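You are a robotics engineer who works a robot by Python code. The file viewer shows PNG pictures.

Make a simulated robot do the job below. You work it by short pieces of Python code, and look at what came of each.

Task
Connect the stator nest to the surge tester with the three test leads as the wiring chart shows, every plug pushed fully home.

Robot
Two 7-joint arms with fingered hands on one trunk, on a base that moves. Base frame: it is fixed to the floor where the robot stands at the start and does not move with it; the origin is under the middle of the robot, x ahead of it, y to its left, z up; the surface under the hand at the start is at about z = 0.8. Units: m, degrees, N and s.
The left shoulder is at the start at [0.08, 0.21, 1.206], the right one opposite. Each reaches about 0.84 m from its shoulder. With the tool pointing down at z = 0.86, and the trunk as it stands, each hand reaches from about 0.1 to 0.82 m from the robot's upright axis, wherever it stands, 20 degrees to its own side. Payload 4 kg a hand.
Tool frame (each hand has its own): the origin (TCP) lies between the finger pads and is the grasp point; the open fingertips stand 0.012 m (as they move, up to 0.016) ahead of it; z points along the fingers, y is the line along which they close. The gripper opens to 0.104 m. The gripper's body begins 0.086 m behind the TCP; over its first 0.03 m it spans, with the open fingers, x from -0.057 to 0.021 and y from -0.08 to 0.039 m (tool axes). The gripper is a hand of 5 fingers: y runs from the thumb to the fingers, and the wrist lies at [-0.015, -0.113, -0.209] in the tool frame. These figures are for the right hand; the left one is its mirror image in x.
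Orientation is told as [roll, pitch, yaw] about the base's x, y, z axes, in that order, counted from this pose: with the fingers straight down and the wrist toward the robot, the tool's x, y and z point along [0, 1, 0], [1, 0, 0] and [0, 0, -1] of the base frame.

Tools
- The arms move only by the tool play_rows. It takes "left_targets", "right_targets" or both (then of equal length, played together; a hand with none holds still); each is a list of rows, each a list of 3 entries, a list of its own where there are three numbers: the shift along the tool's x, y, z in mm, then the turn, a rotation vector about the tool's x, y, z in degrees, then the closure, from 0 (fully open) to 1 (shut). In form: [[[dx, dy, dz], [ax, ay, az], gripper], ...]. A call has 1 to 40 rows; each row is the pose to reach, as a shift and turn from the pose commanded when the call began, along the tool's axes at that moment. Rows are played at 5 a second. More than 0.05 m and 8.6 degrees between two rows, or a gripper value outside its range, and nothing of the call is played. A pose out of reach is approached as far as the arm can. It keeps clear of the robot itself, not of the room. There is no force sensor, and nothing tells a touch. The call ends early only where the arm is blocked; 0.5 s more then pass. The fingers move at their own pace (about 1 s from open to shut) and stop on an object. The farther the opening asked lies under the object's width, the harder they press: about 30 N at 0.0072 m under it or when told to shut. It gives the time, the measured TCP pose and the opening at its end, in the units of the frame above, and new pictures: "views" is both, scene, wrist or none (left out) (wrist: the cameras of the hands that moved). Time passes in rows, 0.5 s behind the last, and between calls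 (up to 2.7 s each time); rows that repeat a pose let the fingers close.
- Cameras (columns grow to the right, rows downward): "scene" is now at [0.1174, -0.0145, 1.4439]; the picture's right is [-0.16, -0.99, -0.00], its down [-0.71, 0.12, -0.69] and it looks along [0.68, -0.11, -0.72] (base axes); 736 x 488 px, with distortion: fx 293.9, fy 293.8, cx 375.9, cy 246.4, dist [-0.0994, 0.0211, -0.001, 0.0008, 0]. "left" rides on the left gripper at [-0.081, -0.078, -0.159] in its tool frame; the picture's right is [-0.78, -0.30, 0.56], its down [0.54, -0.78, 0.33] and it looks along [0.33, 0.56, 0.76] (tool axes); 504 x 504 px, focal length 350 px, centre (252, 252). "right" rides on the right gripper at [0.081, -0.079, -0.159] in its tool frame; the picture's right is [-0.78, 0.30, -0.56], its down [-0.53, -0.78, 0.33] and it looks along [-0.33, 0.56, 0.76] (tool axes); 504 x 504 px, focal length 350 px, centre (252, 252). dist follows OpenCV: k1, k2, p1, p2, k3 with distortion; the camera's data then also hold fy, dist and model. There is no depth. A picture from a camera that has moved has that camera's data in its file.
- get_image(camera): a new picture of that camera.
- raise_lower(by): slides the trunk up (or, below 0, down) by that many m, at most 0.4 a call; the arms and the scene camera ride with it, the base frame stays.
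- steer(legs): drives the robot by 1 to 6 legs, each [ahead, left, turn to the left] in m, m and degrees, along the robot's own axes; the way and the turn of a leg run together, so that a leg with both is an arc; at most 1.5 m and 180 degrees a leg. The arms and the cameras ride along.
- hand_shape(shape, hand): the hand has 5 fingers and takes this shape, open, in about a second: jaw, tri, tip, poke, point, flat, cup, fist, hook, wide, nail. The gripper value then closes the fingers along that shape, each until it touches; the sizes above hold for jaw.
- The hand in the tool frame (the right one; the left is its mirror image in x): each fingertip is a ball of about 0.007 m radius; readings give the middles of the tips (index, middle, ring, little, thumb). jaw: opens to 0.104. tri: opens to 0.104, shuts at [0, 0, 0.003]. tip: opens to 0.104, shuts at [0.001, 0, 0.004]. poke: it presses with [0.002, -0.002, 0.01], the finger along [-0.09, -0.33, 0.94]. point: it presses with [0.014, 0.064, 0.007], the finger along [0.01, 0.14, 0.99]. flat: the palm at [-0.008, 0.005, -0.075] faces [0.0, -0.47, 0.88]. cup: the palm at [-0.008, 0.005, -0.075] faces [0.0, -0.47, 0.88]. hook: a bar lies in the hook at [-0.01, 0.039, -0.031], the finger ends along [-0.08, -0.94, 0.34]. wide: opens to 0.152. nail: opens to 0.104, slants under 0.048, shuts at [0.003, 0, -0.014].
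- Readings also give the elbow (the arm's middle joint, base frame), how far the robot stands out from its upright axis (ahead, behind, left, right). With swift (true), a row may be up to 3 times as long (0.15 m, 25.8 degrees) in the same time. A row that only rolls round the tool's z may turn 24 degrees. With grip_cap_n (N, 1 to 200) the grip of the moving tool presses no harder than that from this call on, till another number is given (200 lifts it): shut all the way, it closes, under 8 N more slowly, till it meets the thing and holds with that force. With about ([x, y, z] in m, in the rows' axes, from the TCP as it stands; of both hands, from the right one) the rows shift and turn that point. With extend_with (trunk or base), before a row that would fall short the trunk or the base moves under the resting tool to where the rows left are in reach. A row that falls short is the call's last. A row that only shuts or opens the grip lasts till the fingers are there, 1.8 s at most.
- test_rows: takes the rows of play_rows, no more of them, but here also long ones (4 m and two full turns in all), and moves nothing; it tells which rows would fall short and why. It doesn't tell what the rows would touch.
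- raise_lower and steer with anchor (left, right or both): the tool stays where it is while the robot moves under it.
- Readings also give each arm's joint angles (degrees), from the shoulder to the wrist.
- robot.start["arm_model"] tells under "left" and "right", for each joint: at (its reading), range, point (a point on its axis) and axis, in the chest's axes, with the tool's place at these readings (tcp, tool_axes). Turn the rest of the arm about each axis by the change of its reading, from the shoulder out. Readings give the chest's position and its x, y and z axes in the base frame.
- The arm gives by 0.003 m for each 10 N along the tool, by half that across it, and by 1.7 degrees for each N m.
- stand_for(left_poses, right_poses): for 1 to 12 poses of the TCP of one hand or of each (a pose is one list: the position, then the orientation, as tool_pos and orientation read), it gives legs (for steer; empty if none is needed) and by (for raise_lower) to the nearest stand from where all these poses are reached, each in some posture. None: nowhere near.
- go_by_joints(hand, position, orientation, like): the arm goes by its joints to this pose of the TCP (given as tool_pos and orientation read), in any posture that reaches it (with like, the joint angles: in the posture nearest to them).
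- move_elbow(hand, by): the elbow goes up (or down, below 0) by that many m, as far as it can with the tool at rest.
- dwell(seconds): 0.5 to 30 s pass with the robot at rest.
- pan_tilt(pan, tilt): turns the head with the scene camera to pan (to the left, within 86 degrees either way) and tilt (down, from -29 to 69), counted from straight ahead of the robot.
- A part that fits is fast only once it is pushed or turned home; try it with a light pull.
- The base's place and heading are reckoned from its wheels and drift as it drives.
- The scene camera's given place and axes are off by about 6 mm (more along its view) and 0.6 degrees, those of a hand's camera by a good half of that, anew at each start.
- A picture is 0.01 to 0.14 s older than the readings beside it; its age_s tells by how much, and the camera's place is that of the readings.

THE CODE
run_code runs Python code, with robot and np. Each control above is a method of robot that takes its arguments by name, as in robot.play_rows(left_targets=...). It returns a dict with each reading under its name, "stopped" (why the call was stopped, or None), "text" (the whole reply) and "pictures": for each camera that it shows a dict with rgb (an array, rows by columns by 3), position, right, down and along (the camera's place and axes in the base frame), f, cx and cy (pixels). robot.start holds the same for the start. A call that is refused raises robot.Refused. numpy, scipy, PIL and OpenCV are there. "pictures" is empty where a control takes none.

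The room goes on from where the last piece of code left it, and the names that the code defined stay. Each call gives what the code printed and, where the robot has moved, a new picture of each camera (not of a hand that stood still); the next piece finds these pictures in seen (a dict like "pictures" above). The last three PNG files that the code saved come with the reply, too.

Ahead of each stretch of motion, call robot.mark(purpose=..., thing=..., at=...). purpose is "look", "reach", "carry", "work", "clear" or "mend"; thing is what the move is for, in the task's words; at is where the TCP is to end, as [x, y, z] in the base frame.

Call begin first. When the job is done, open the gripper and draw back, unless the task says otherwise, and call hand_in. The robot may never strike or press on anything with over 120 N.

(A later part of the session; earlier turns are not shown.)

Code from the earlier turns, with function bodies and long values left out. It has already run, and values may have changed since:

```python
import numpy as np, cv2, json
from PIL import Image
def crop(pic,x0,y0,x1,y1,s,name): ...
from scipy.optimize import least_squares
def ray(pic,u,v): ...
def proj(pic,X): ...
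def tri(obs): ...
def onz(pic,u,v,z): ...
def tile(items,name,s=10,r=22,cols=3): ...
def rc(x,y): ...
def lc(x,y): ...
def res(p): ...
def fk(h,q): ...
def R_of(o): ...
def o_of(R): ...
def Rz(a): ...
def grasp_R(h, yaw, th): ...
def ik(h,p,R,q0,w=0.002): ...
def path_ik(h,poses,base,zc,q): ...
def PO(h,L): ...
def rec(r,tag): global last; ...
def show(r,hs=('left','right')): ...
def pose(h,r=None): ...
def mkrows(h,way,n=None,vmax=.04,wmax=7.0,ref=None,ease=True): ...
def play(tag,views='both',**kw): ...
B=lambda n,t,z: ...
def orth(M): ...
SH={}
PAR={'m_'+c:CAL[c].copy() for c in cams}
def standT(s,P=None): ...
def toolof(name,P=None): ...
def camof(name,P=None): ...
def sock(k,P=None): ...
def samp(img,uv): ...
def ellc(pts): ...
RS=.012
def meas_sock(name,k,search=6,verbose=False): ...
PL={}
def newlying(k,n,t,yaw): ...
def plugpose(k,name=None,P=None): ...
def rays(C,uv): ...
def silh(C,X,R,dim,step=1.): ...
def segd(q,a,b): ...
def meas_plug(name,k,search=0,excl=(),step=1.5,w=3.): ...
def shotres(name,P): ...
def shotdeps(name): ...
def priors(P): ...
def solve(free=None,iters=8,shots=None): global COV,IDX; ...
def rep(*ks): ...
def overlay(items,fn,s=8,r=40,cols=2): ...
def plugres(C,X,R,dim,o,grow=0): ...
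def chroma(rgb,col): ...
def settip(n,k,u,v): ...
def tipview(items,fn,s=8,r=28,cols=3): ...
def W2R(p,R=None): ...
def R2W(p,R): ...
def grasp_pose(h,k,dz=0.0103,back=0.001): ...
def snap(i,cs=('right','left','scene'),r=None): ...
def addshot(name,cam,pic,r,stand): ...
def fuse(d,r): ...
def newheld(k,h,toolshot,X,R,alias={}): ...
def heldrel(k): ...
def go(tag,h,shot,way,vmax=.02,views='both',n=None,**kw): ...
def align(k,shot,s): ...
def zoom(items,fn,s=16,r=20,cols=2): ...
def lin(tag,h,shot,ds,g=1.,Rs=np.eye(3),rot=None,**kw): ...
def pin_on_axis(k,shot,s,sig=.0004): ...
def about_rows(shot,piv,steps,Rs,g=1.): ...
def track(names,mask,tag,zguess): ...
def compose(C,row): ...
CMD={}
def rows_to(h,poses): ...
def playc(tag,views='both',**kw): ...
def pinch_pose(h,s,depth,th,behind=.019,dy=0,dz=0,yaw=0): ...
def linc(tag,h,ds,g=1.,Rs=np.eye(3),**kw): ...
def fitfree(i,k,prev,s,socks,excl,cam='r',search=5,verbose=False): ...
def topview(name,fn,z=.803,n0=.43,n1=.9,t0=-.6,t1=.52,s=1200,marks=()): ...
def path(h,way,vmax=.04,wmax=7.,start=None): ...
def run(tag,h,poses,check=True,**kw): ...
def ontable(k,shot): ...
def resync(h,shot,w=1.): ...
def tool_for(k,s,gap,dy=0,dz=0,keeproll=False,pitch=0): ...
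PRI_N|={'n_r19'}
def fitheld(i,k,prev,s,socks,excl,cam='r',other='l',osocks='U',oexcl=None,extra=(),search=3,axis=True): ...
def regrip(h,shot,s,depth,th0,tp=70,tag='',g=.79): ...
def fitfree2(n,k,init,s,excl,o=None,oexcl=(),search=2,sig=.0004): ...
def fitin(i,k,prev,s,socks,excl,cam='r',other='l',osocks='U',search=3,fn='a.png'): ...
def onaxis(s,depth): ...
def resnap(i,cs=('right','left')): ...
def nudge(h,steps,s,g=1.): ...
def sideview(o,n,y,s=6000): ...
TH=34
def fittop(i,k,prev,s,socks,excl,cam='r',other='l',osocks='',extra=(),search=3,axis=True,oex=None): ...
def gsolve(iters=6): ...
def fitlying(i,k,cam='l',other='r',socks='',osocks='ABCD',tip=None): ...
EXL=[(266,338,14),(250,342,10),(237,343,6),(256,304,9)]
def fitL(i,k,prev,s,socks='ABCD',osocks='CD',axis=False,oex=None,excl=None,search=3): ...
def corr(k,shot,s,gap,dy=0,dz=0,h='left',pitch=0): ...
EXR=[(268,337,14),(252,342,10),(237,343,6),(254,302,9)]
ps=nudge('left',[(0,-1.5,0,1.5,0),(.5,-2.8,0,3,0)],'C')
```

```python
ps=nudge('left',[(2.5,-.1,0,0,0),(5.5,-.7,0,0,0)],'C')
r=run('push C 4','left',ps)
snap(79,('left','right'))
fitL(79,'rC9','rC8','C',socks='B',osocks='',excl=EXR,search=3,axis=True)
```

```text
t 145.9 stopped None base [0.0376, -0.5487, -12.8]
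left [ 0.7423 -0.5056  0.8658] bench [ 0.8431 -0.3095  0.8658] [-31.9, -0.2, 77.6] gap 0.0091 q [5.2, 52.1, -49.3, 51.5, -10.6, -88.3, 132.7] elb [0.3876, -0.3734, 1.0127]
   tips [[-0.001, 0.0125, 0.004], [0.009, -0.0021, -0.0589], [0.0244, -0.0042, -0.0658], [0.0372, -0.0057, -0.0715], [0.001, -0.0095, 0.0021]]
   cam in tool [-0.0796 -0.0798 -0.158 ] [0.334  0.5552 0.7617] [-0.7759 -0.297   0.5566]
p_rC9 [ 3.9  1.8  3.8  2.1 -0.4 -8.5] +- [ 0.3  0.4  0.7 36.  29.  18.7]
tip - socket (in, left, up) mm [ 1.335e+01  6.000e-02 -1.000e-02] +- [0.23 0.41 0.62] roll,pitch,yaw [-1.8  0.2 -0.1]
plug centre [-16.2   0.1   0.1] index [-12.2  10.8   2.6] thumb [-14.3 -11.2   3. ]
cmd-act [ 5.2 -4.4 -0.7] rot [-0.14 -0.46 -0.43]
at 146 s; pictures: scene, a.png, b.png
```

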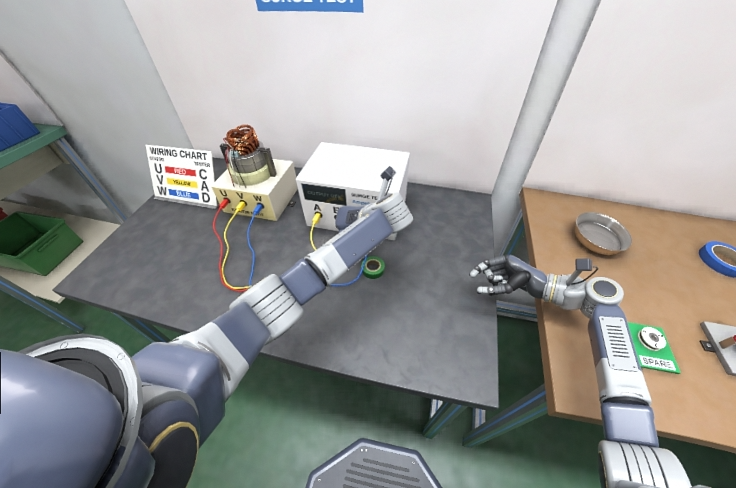

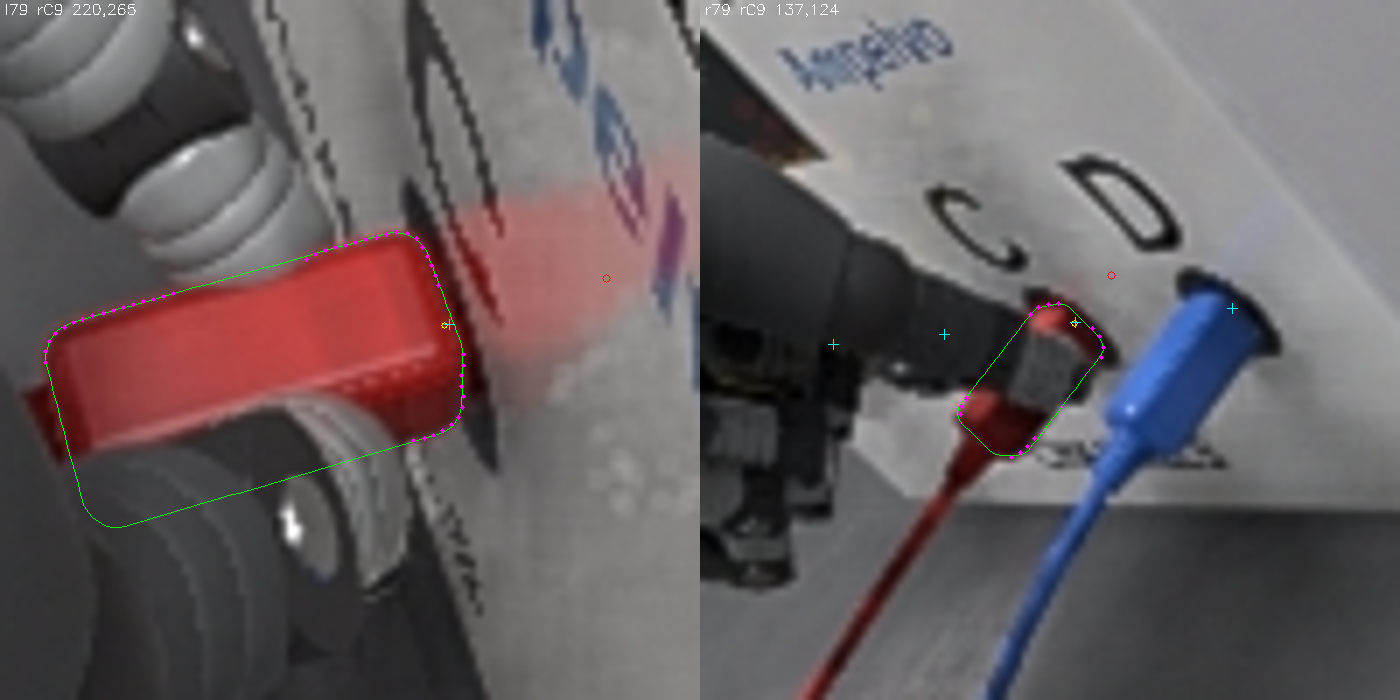

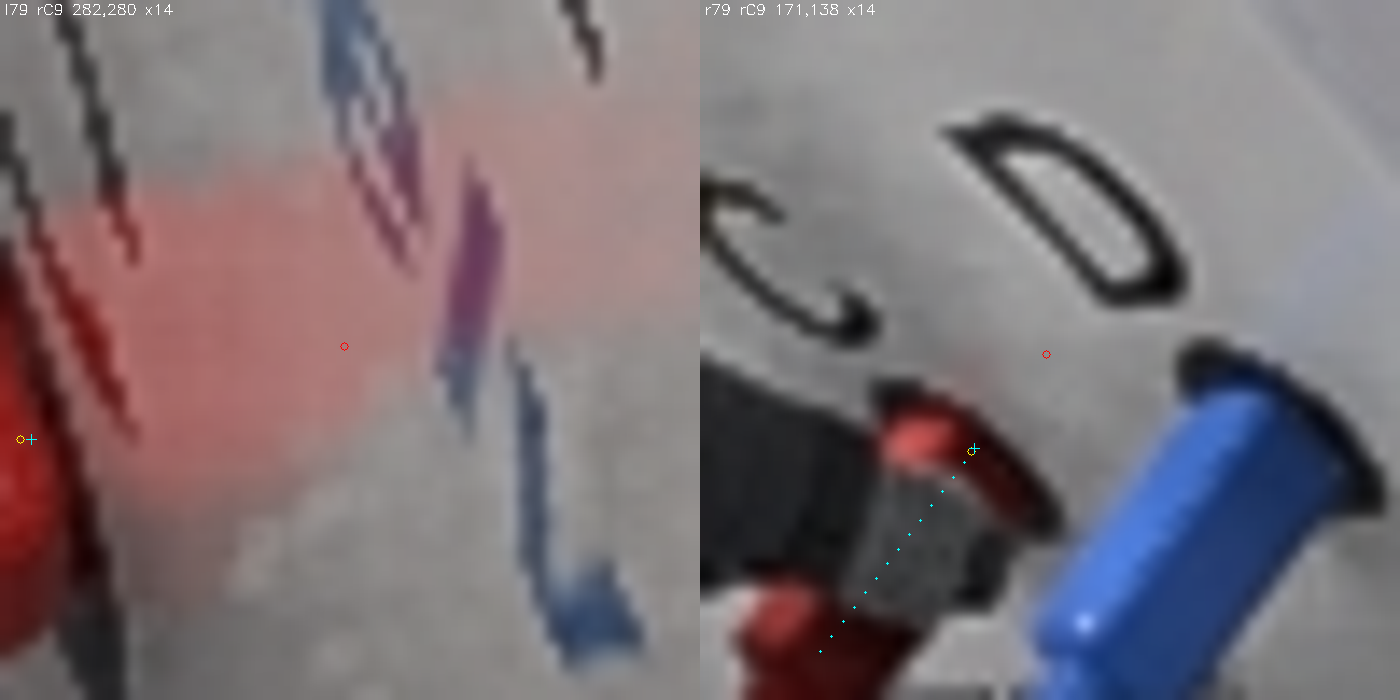

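```python
ps=nudge('left',[(-5,2.2,.3,0,0),(-9.8,4.4,.5,0,0)],'C')
robot.mark(purpose='work',thing="try the red plug in C with a light pull",at=W2R(ps[-1][0]).tolist())
r=run('pull C','left',ps)
snap(80,('left','right'))
fitL(80,'rC10','rC9','C',socks='B',osocks='',excl=EXR,search=5,axis=True)
```

```text
t 146.8 stopped None base [0.038, -0.5489, -12.8]
left [ 0.7391 -0.5043  0.8655] bench [ 0.8397 -0.3091  0.8655] [-32.2, -0.1, 77.2] gap 0.0088 q [6.6, 50.7, -49.6, 54.7, -11.4, -89.1, 132.2] elb [0.3852, -0.3676, 1.005]
   tips [[-0.0014, 0.011, 0.0043], [0.009, -0.0021, -0.0589], [0.0244, -0.0042, -0.0658], [0.0372, -0.0057, -0.0715], [-0.0014, -0.0105, 0.0013]]
   cam in tool [-0.0804 -0.0789 -0.1576] [0.3344 0.5546 0.7618] [-0.7746 -0.2987  0.5574]
p_rC10 [ 1.5  1.2  4.5  1.  12.7 17. ] +- [ 0.3  0.4  0.7 34.5 28.  18.2]
tip - socket (in, left, up) mm [13.24  0.15 -0.14] +- [0.24 0.4  0.6 ] roll,pitch,yaw [-1.9  0.7  0.4]
plug centre [-16.3  -0.1   0.2] index [-14.1   9.7   1.9] thumb [-15.4 -11.8   4.5]
cmd-act [-2.  -0.4  0.4] rot [-0.02 -0.2   0.04]
at 147 s; pictures: scene, a.png, b.png
```

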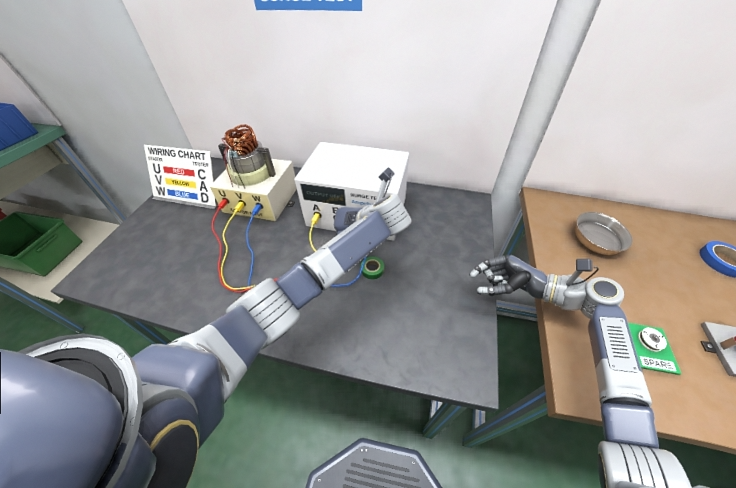

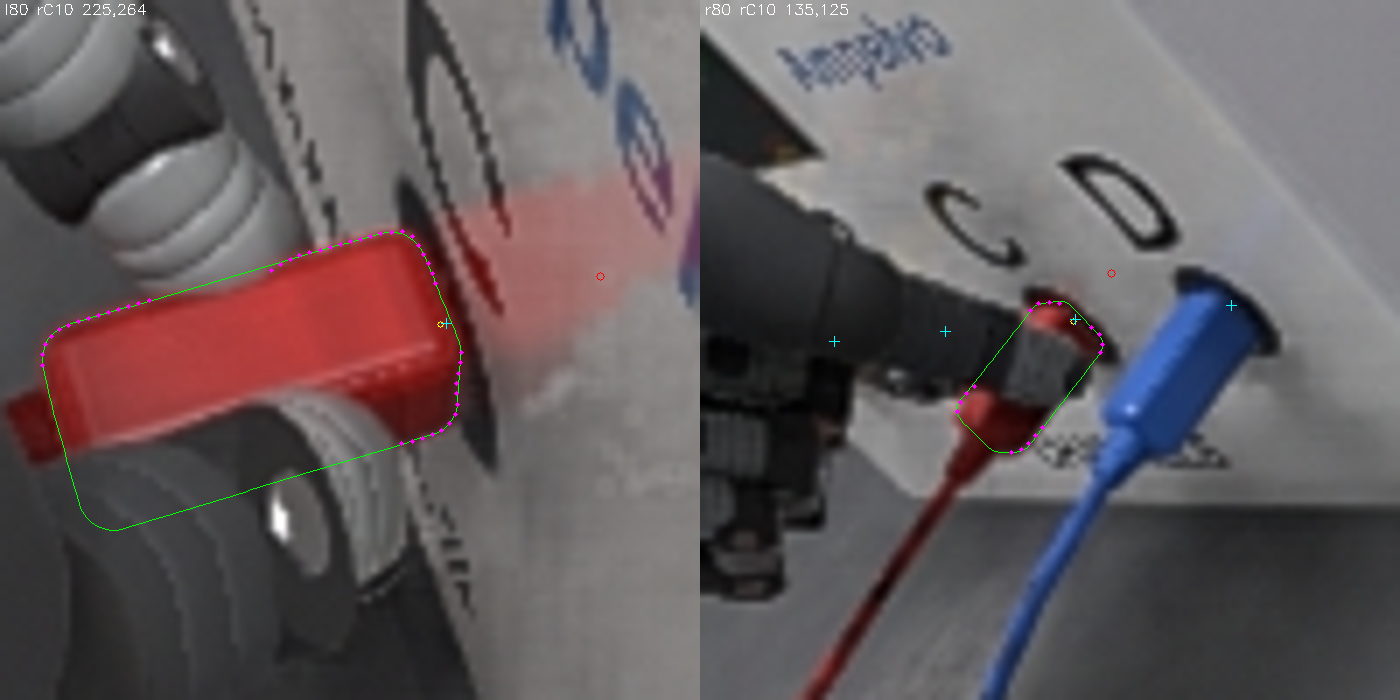

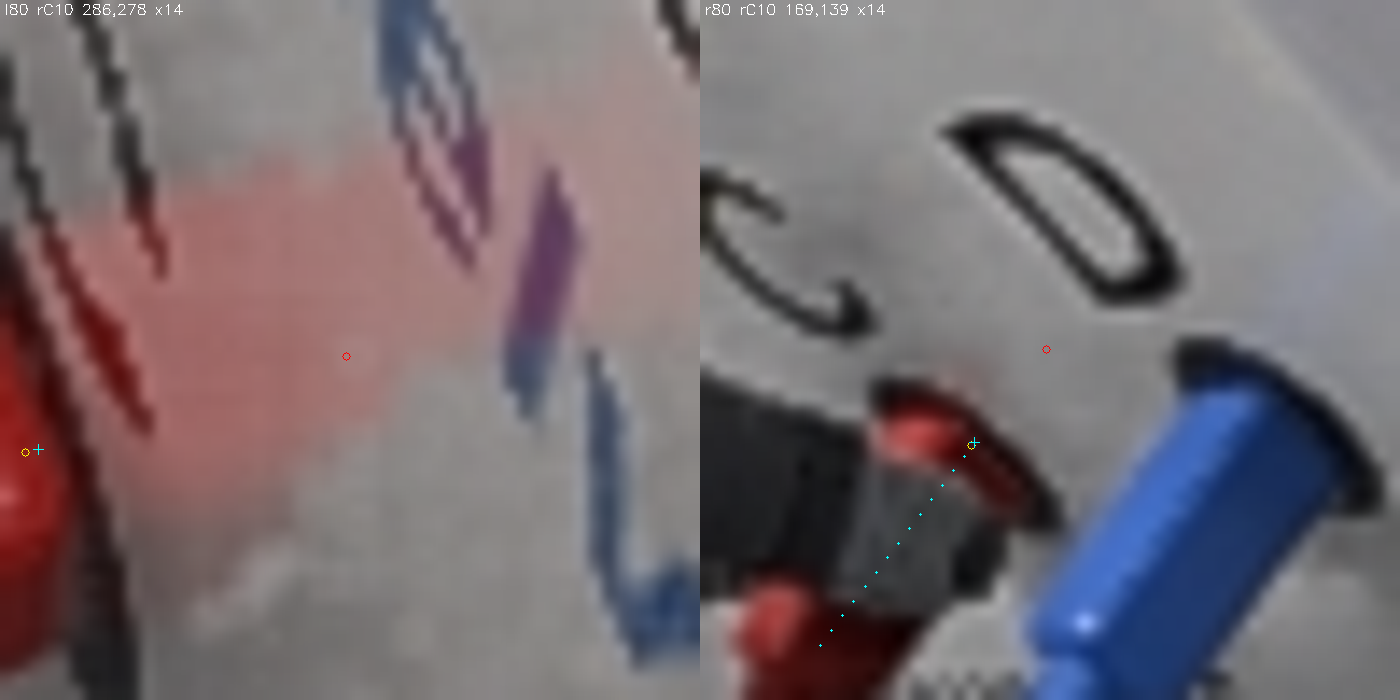

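```python
pc,Rc=CMD['left']
ps0=[(pc+[.0005,0,0],Rc,.72)]
robot.mark(purpose='clear',thing="let go of the red plug in C",at=W2R(ps0[0][0]).tolist())
r=run('release C','left',ps0)
snap(81,('left','right'))
PRI_N.add('n_l81');meas_sock('l81','B',search=4,verbose=True);solve(free={'n_l81'},shots=['l81'],iters=3)
def depth_of(shot,key,s,excl=()):
    PL[key]=('free',);PAR['p_'+key]=onaxis(s,.0133)
    Xs,Rs=sock(s);X0=PAR['p_'+key].copy()
    n0,_=meas_plug(shot,key,search=2,excl=excl)
    def res(d):
        PAR['p_'+key]=X0.copy();PAR['p_'+key][:3]+=Rs@[d[0],d[1],0]
        q,nr=silh(camof(shot),*plugpose(key),PAR['dim'],.5);uv=SH[shot]['plugs'][key]['uv']
        j=np.linalg.norm(uv[:,None]-q[None],axis=2).argmin(1);return ((uv-q[j])*nr[j]).sum(1)
    best=least_squares(lambda x:res(x/1000),[0,0],loss='soft_l1',f_scale=.3,diff_step=None,x_scale=1,jac=lambda x:np.array([(res((x+e)/1000)-res((x-e)/1000))/.4 for e in np.eye(2)*.2]).T)
    res(best.x/1000);print(shot,s,'depth %.1f lateral %.1f'%(13.3+best.x[0],best.x[1]),'n',n0,'rms %.2f'%np.sqrt(np.mean(best.fun**2)))
keys=[('rU','U'),('yV','V'),('bW','W'),('yAf','A'),('rCf','C'),('bDf','D')]
for k,s in keys:
    try: depth_of('l81',k+'81',s)
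    except Exception as e: print(k,e)
overlay([('l81',k+'81') for k,s in keys],'a.png',s=5,r=48,cols=3)
```

```text
t 148.3 stopped None base [0.0377, -0.5487, -12.8]
left [ 0.7391 -0.5044  0.8645] bench [ 0.8397 -0.3091  0.8645] [-32.1, -0.1, 77.1] gap 0.03 q [6.6, 50.8, -49.5, 54.6, -11.3, -89.1, 132.1] elb [0.3852, -0.3676, 1.005]
   tips [[0.0003, 0.0212, 0.0035], [0.0083, -0.0042, -0.0489], [0.0247, -0.0076, -0.0573], [0.0372, -0.0087, -0.0625], [0.0007, -0.0221, 0.0019]]
   cam in tool [-0.0806 -0.0783 -0.1598] [0.3357 0.5544 0.7615] [-0.7767 -0.2946  0.5568]
l81 B [259.08 231.41] off [-2.3  0.3] grow -0.19 rms 0.1 48
l81 U depth 13.2 lateral 1.7 n 36 rms 0.36
l81 V depth 12.7 lateral 2.0 n 47 rms 0.58
l81 W depth 13.8 lateral 1.0 n 51 rms 0.49
l81 A depth 13.3 lateral 0.6 n 68 rms 0.19
l81 C depth 13.2 lateral -0.0 n 91 rms 0.35
l81 D depth 13.2 lateral 0.2 n 110 rms 0.14
at 148 s; pictures: scene, left, a.png
```

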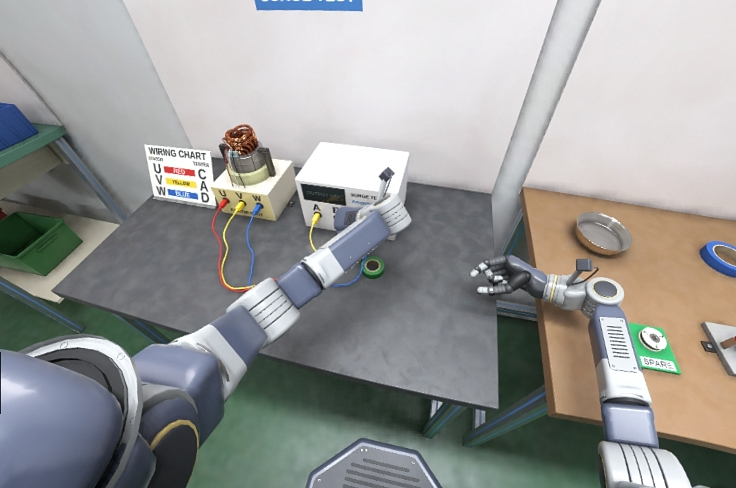

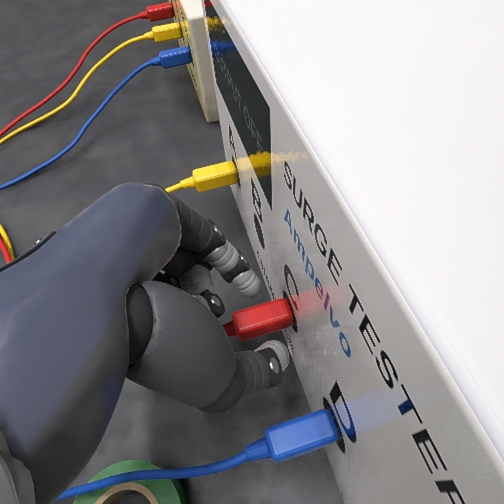

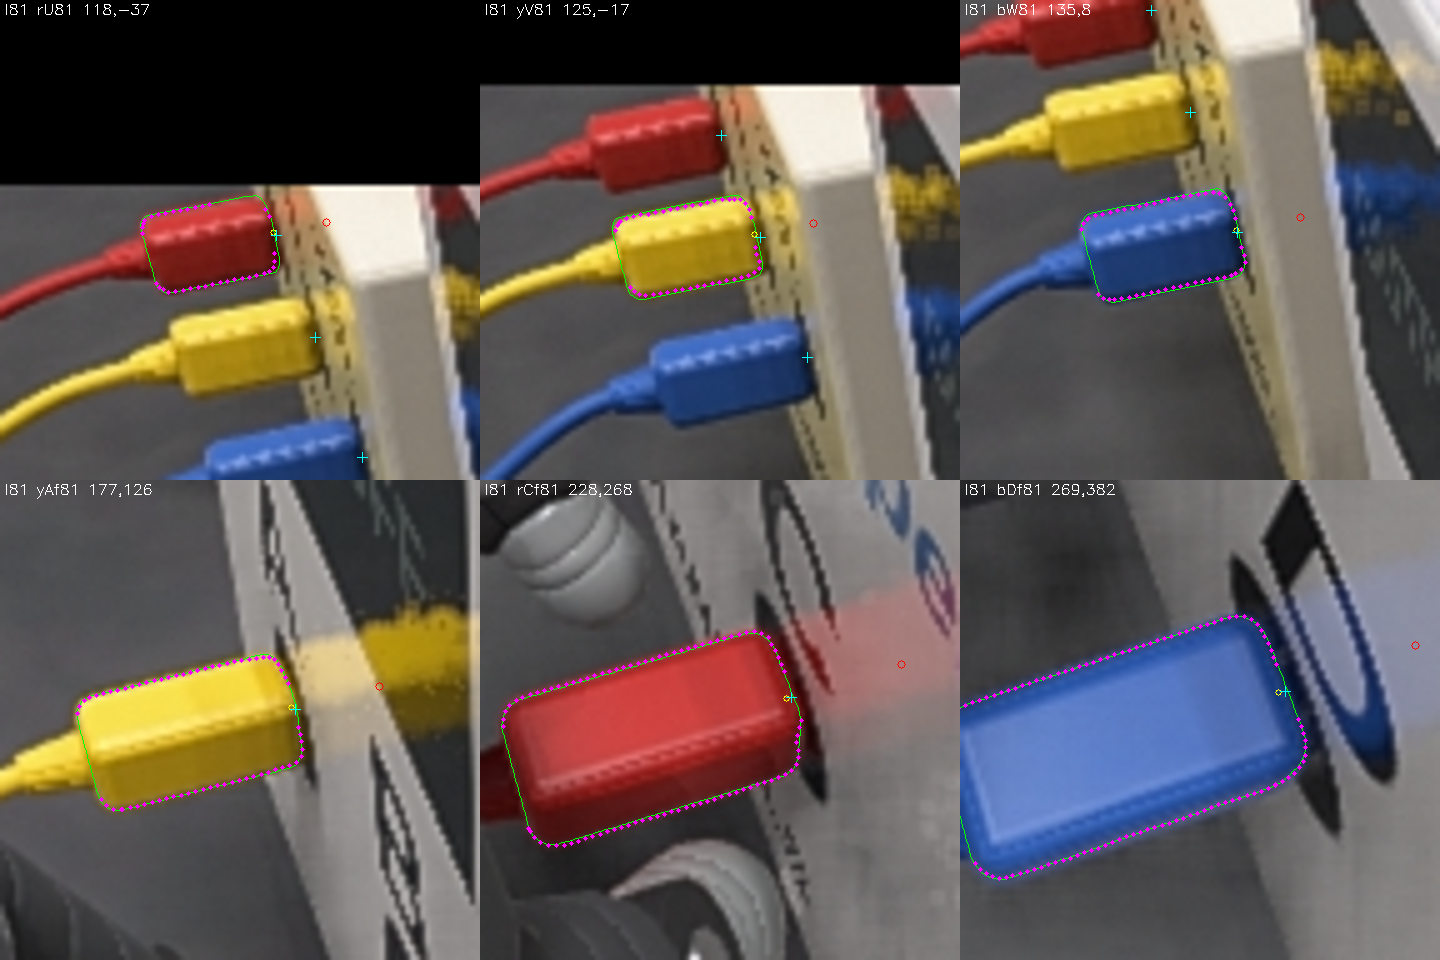

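```python
for sh in ('l53','l54','l61','l64','l65','l76','l80'):
    for k,s in keys[:3]:
        try: depth_of(sh,k+sh,s)
        except Exception as e: print(sh,k,e)
crop(camof('l65'),150,35,260,150,8,'a.png')
crop(camof('l81'),125,0,225,85,9,'b.png')
```

```text
l53 rU operands could not be broadcast together with shapes (0,) (2,) 
l53 V depth 12.6 lateral 4.5 n 26 rms 0.47
l53 W depth 13.3 lateral 1.4 n 45 rms 0.48
l54 rU operands could not be broadcast together with shapes (0,) (2,) 
l54 V depth 12.7 lateral 3.2 n 26 rms 0.41
l54 W depth 13.5 lateral 0.4 n 44 rms 0.54
l61 U depth 13.2 lateral 1.7 n 50 rms 0.28
l61 V depth 13.2 lateral 2.0 n 54 rms 0.42
l61 W depth 13.8 lateral 0.6 n 60 rms 0.36
l64 U depth 12.1 lateral 1.8 n 50 rms 0.30
l64 V depth 12.2 lateral 2.0 n 54 rms 0.44
l64 W depth 13.3 lateral 1.0 n 60 rms 0.37
l65 U depth 12.4 lateral 2.7 n 50 rms 0.26
l65 V depth 12.4 lateral 2.7 n 54 rms 0.37
l65 W depth 13.3 lateral 1.4 n 60 rms 0.34
l76 U depth 12.3 lateral 3.6 n 42 rms 0.34
l76 V depth 12.4 lateral 3.9 n 45 rms 0.56
l76 W depth 13.4 lateral 2.1 n 50 rms 0.46
l80 U depth 13.0 lateral 2.0 n 34 rms 0.39
l80 V depth 12.5 lateral 2.3 n 47 rms 0.57
l80 W depth 13.6 lateral 1.1 n 51 rms 0.48
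at 148 s; pictures: a.png, b.png
```

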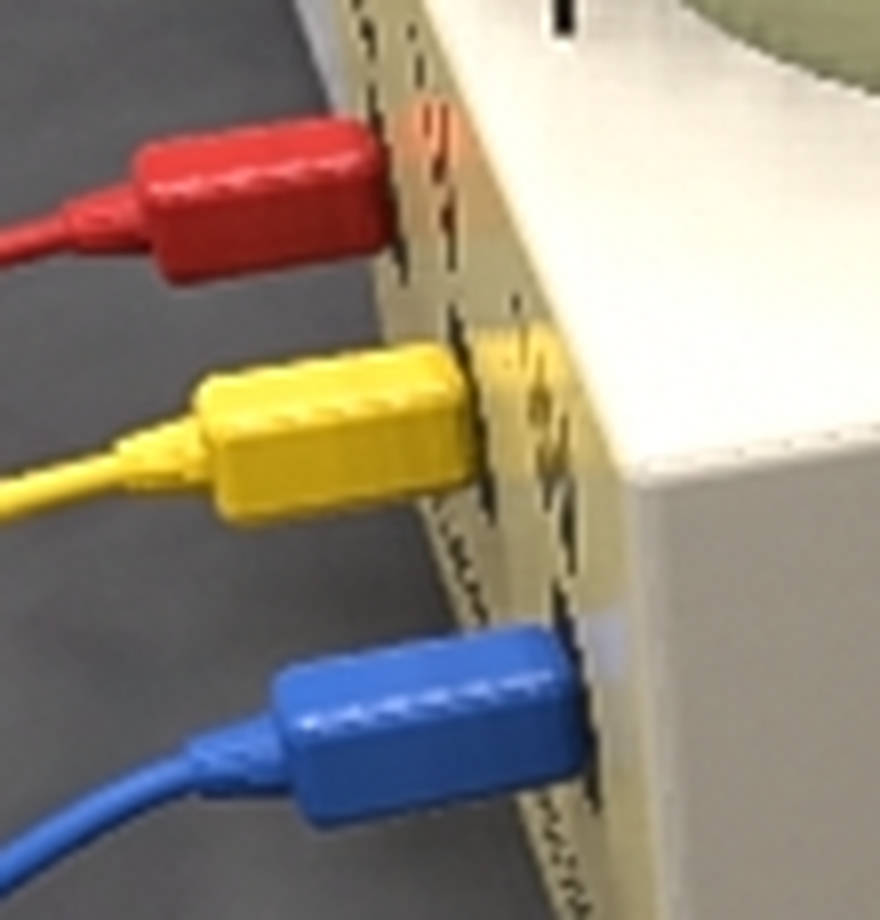

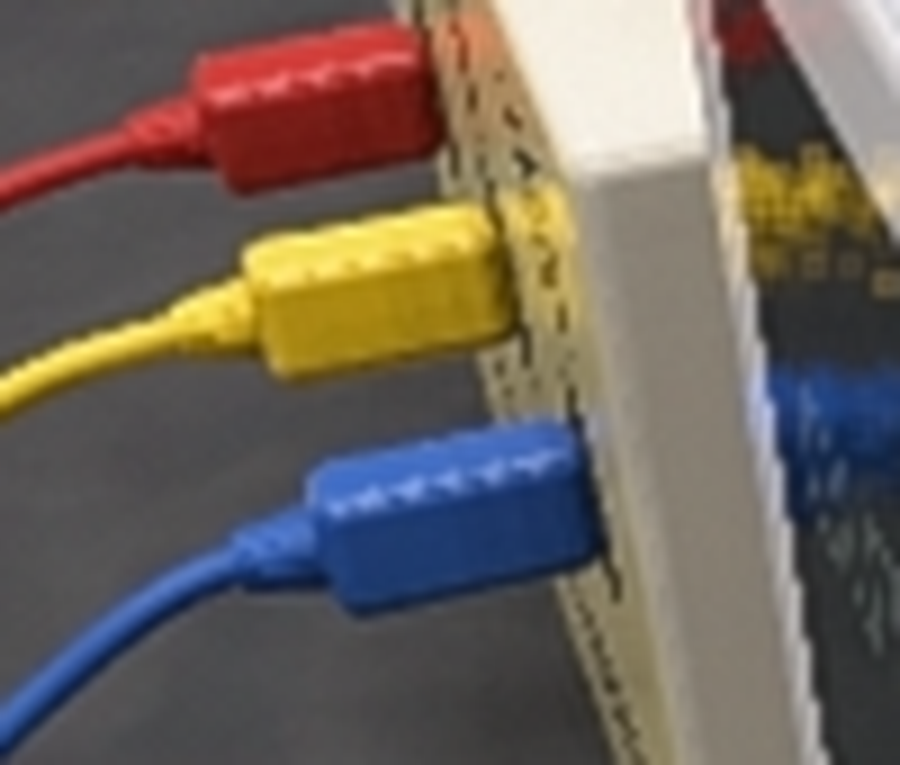

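```python
ims=[]
for sh in ('l60','l65','l81'):
    row=[]
    for k,s in keys[:3]:
        key=k+sh;depth_of(sh,key,s);C=camof(sh);X,R=plugpose(key);dim=PAR['dim']
        Xd=X+R[:,0]*(dim[0]/2+dim[4]-.0133)   # where the disc must be if the plug is home
        a=np.linspace(0,2*np.pi,60);ring=proj(C,Xd+RS*(np.outer(np.cos(a),R[:,1])+np.outer(np.sin(a),R[:,2])))
        c=proj(C,Xd).round().astype(int)-15;S=14
        im=np.array(Image.fromarray(C['rgb'].astype(np.uint8)).crop((c[0],c[1],c[0]+30,c[1]+30)).resize((30*S,30*S),Image.BICUBIC))
        cv2.polylines(im,[((ring-c)*S).round().astype(np.int32)],True,(0,255,255),1);cv2.putText(im,sh+' '+s,(4,14),0,.5,(255,255,255),1);row.append(im)
    ims.append(np.hstack(row))
Image.fromarray(np.vstack(ims)).save('a.png')
```

```text
l60 U depth 12.3 lateral 0.9 n 50 rms 0.35
l60 V depth 12.5 lateral 1.3 n 55 rms 0.43
l60 W depth 13.3 lateral 0.3 n 61 rms 0.42
l65 U depth 12.4 lateral 2.7 n 50 rms 0.26
l65 V depth 12.4 lateral 2.7 n 54 rms 0.37
l65 W depth 13.3 lateral 1.4 n 60 rms 0.34
l81 U depth 13.2 lateral 1.7 n 36 rms 0.36
l81 V depth 12.7 lateral 2.0 n 47 rms 0.58
l81 W depth 13.8 lateral 1.0 n 51 rms 0.49
at 148 s; pictures: a.png
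```

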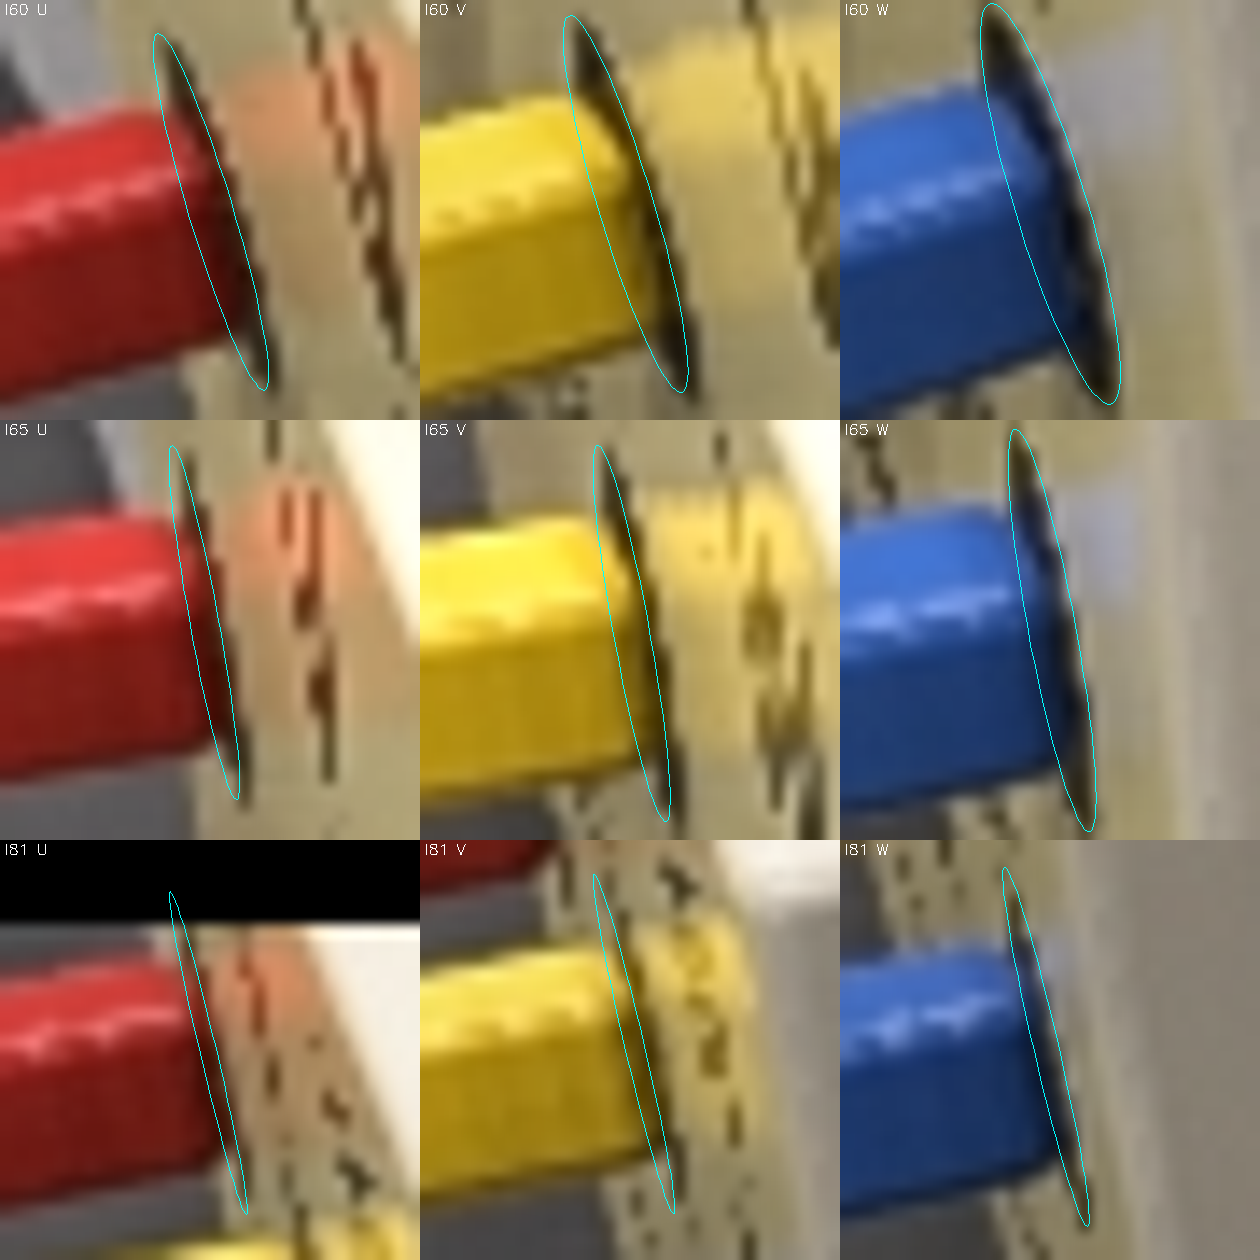

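```python
for n in SH:
    if n[0] in 'rl' and n[1:].isdigit() and 34<=int(n[1:])<=46:
        C=camof(n);print(n,SH[n]['stand'],SH[n]['r'].get('time_s'),C['position'].round(3),[proj(C,sock(s)[0]).round(0).tolist() for s in 'UVW'],SH[n]['r'].get('right_finger_gap'))
```

```text
r34 1 68.4 [0.425 0.385 0.986] [[670.0, 29.0], [749.0, 40.0], [833.0, 52.0]] 0.0145
r35 1 73.3 [0.784 0.197 1.038] [[183.0, 296.0], [231.0, 224.0], [267.0, 169.0]] 0.007
l35 1 73.3 [0.581 0.69  1.036] [[193.0, 112.0], [197.0, 95.0], [200.0, 80.0]] 0.007
r36 1 73.3 [0.784 0.197 1.039] [[182.0, 297.0], [231.0, 225.0], [267.0, 170.0]] 0.007
l36 1 73.3 [0.581 0.69  1.036] [[193.0, 112.0], [197.0, 95.0], [200.0, 80.0]] 0.007
r37 1 75.7 [0.796 0.2   1.038] [[179.0, 304.0], [217.0, 226.0], [245.0, 167.0]] 0.0088
l37 1 75.7 [0.581 0.691 1.036] [[193.0, 112.0], [197.0, 95.0], [200.0, 80.0]] 0.0088
r38 1 75.7 [0.796 0.201 1.038] [[180.0, 304.0], [217.0, 225.0], [245.0, 167.0]] 0.0088
l38 1 75.7 [0.581 0.69  1.036] [[193.0, 112.0], [197.0, 95.0], [200.0, 80.0]] 0.0088
r39 1 77.0 [0.805 0.201 1.037] [[196.0, 306.0], [231.0, 227.0], [258.0, 168.0]] 0.0088
l39 1 77.0 [0.581 0.69  1.036] [[192.0, 112.0], [196.0, 95.0], [200.0, 80.0]] 0.0088
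r40 1 78.0 [0.812 0.201 1.038] [[205.0, 311.0], [239.0, 231.0], [264.0, 172.0]] 0.0088
l40 1 78.0 [0.581 0.69  1.036] [[192.0, 112.0], [196.0, 96.0], [200.0, 80.0]] 0.0088
r41 1 79.0 [0.816 0.2   1.038] [[210.0, 314.0], [243.0, 233.0], [267.0, 173.0]] 0.0082
l41 1 79.0 [0.579 0.691 1.036] [[192.0, 113.0], [196.0, 96.0], [200.0, 81.0]] 0.0082
r42 1 80.2 [0.821 0.202 1.038] [[219.0, 314.0], [250.0, 233.0], [274.0, 174.0]] 0.0074
l42 1 80.2 [0.579 0.691 1.036] [[192.0, 113.0], [196.0, 96.0], [200.0, 81.0]] 0.0074
r43 1 82.4 [0.817 0.2   1.038] [[215.0, 315.0], [248.0, 234.0], [272.0, 174.0]] 0.0079
l43 1 82.4 [0.58  0.692 1.035] [[192.0, 112.0], [196.0, 95.0], [200.0, 80.0]] 0.0079
r44 1 88.2 [0.656 0.041 1.034] [[484.0, 142.0], [620.0, 128.0], [851.0, 105.0]] 0.0294
l44 1 88.2 [0.535 0.608 1.099] [[549.0, 70.0], [588.0, 61.0], [625.0, 53.0]] 0.0294
r46 2 95.9 [ 0.656 -0.768  1.034] [[100.0, 179.0], [108.0, 178.0], [117.0, 178.0]] 0.0294
l46 2 95.9 [ 0.53  -0.201  1.098] [[-170.0, 220.0], [-100.0, 206.0], [-33.0, 192.0]] 0.0294
at 148 s; pictures: none, as the robot has not moved
```

```python
def local(sh,k,s,excl=()):
    key=k+'_'+sh;depth_of(sh,key,s,excl);C=camof(sh);X,R=plugpose(key);dim=PAR['dim']
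    Xd=X+R[:,0]*(dim[0]/2+dim[4]-.0133)
    a=np.linspace(0,2*np.pi,60);ring=proj(C,Xd+RS*(np.outer(np.cos(a),R[:,1])+np.outer(np.sin(a),R[:,2])))
    c=proj(C,Xd).round().astype(int)-22;S=10
    im=np.array(Image.fromarray(C['rgb'].astype(np.uint8)).crop((c[0],c[1],c[0]+44,c[1]+44)).resize((44*S,44*S),Image.BICUBIC))
    cv2.polylines(im,[((ring-c)*S).round().astype(np.int32)],True,(0,255,255),1);cv2.putText(im,sh+' '+s,(4,14),0,.5,(255,255,255),1);return im
EXm=[(504-u,v,rr) for u,v,rr in EXL]
r1=[local('r43','r','U',EXm),local('r43','y','V'),local('r43','b','W')]
r2=[local('r42','r','U',EXm),local('r42','y','V'),local('r42','b','W')]
r3=[local('l81','r','C'),local('l81','y','A'),local('l81','b','D')]
Image.fromarray(np.vstack([np.hstack(x) for x in (r1,r2,r3)])).save('a.png')
```

```text
r43 U depth 13.1 lateral -0.2 n 50 rms 0.29
r43 V depth 13.1 lateral -0.6 n 69 rms 0.28
r43 W depth 13.6 lateral -0.3 n 68 rms 0.40
r42 U depth 13.4 lateral 0.1 n 48 rms 0.34
r42 V depth 13.1 lateral -0.6 n 67 rms 0.32
r42 W depth 13.7 lateral -0.2 n 71 rms 0.46
l81 C depth 13.2 lateral -0.0 n 91 rms 0.35
l81 A depth 13.3 lateral 0.6 n 68 rms 0.19
l81 D depth 13.2 lateral 0.2 n 110 rms 0.14
at 148 s; pictures: a.png
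```

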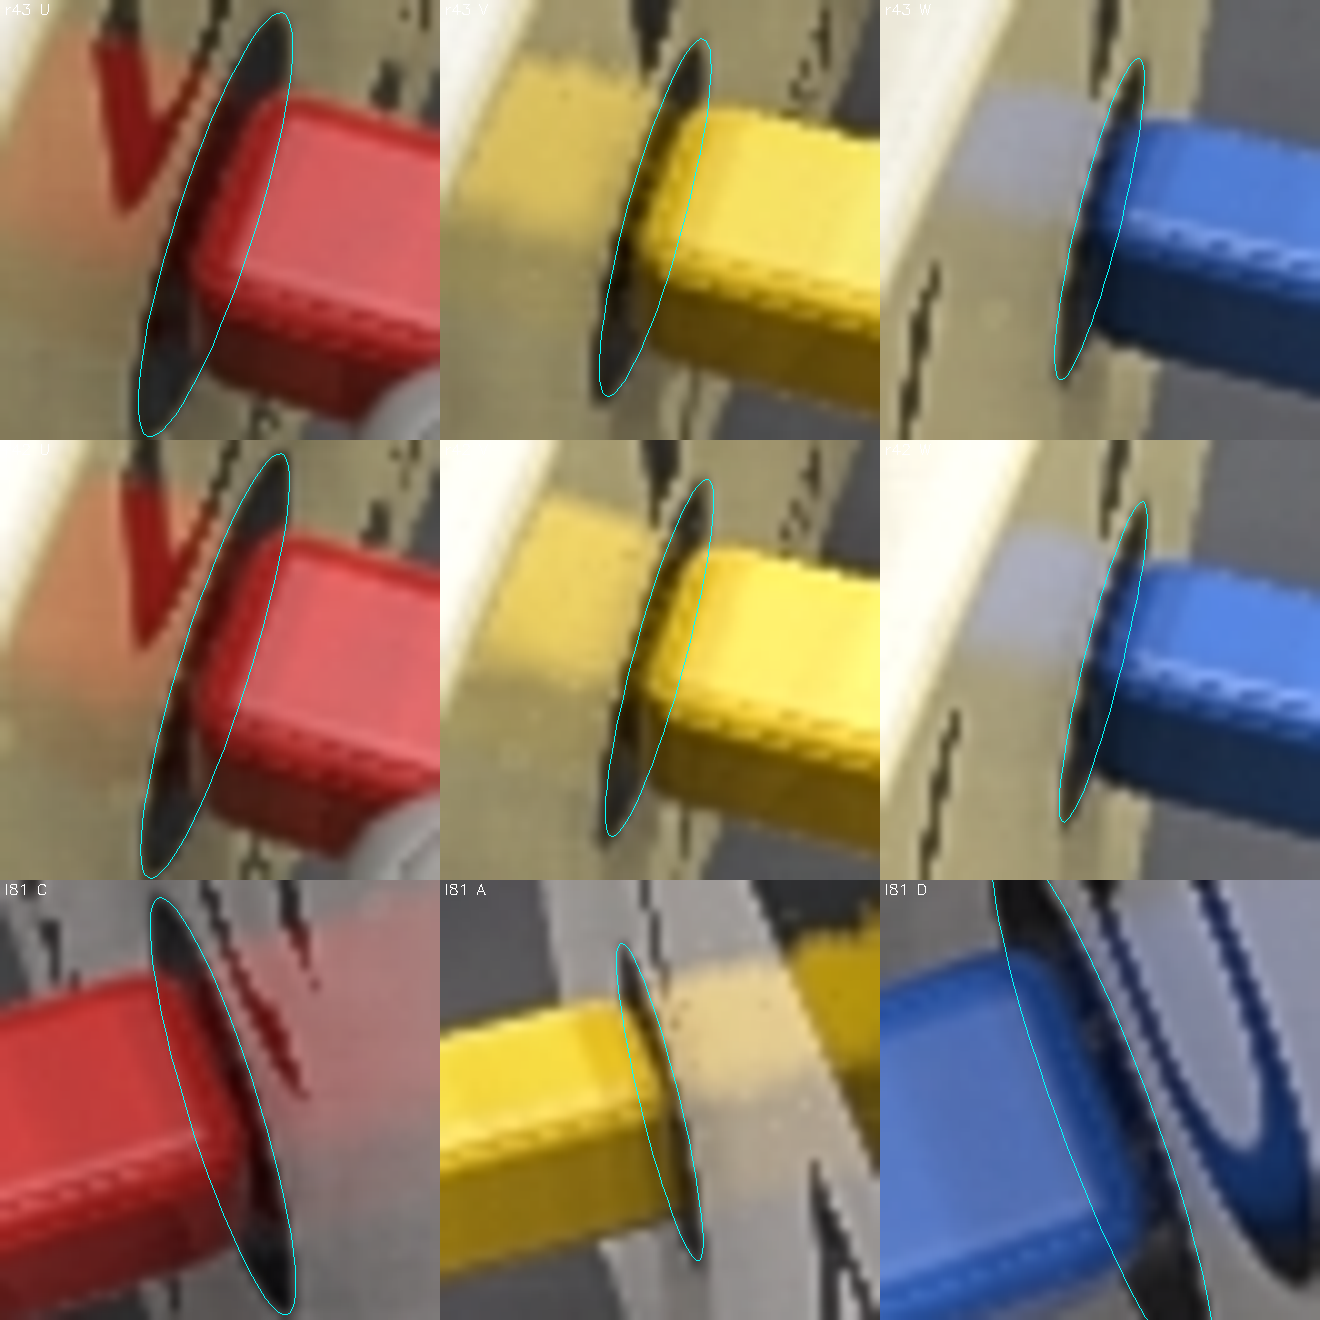

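```python
pc,Rc=CMD['left']
way=[(pc+[-.012,0,.028],Rc,.72,.02),
     (np.array([.765,-.295,.925]),grasp_R('left',-14,TH),.45),
     (np.array([.62,-.22,.98]),grasp_R('left',-45,TH),0.)]
ps=path('left',way,vmax=.04,wmax=7.5);print(len(ps))
robot.mark(purpose='clear',thing="draw the hand back from the tester",at=W2R(ps[-1][0]).tolist())
r=run('draw back','left',ps)
snap(82,('left','right','scene'))
crop(r['pictures']['scene'],130,110,430,320,4.5,'a.png')
crop(camof('r82'),40,120,300,340,4.5,'b.png')
```

```text
8
t 151.2 stopped None base [0.0377, -0.5488, -12.8]
left [ 0.5515 -0.3713  0.9809] bench [ 0.6253 -0.2258  0.9809] [-33.9, 0.2, 31.5] gap 0.0987 q [76.7, 23.0, -61.6, 126.3, 19.9, -86.2, 56.6] elb [0.1944, -0.2531, 0.9261]
   tips [[0.0, 0.0578, 0.0019], [0.0081, -0.004, -0.0463], [0.0245, -0.0071, -0.0556], [0.0373, -0.0085, -0.0615], [0.0003, -0.0585, 0.0024]]
   cam in tool [-0.0803 -0.0793 -0.1572] [0.3352 0.5563 0.7604] [-0.7762 -0.2943  0.5575]
at 151 s; pictures: scene, left, a.png, b.png
```

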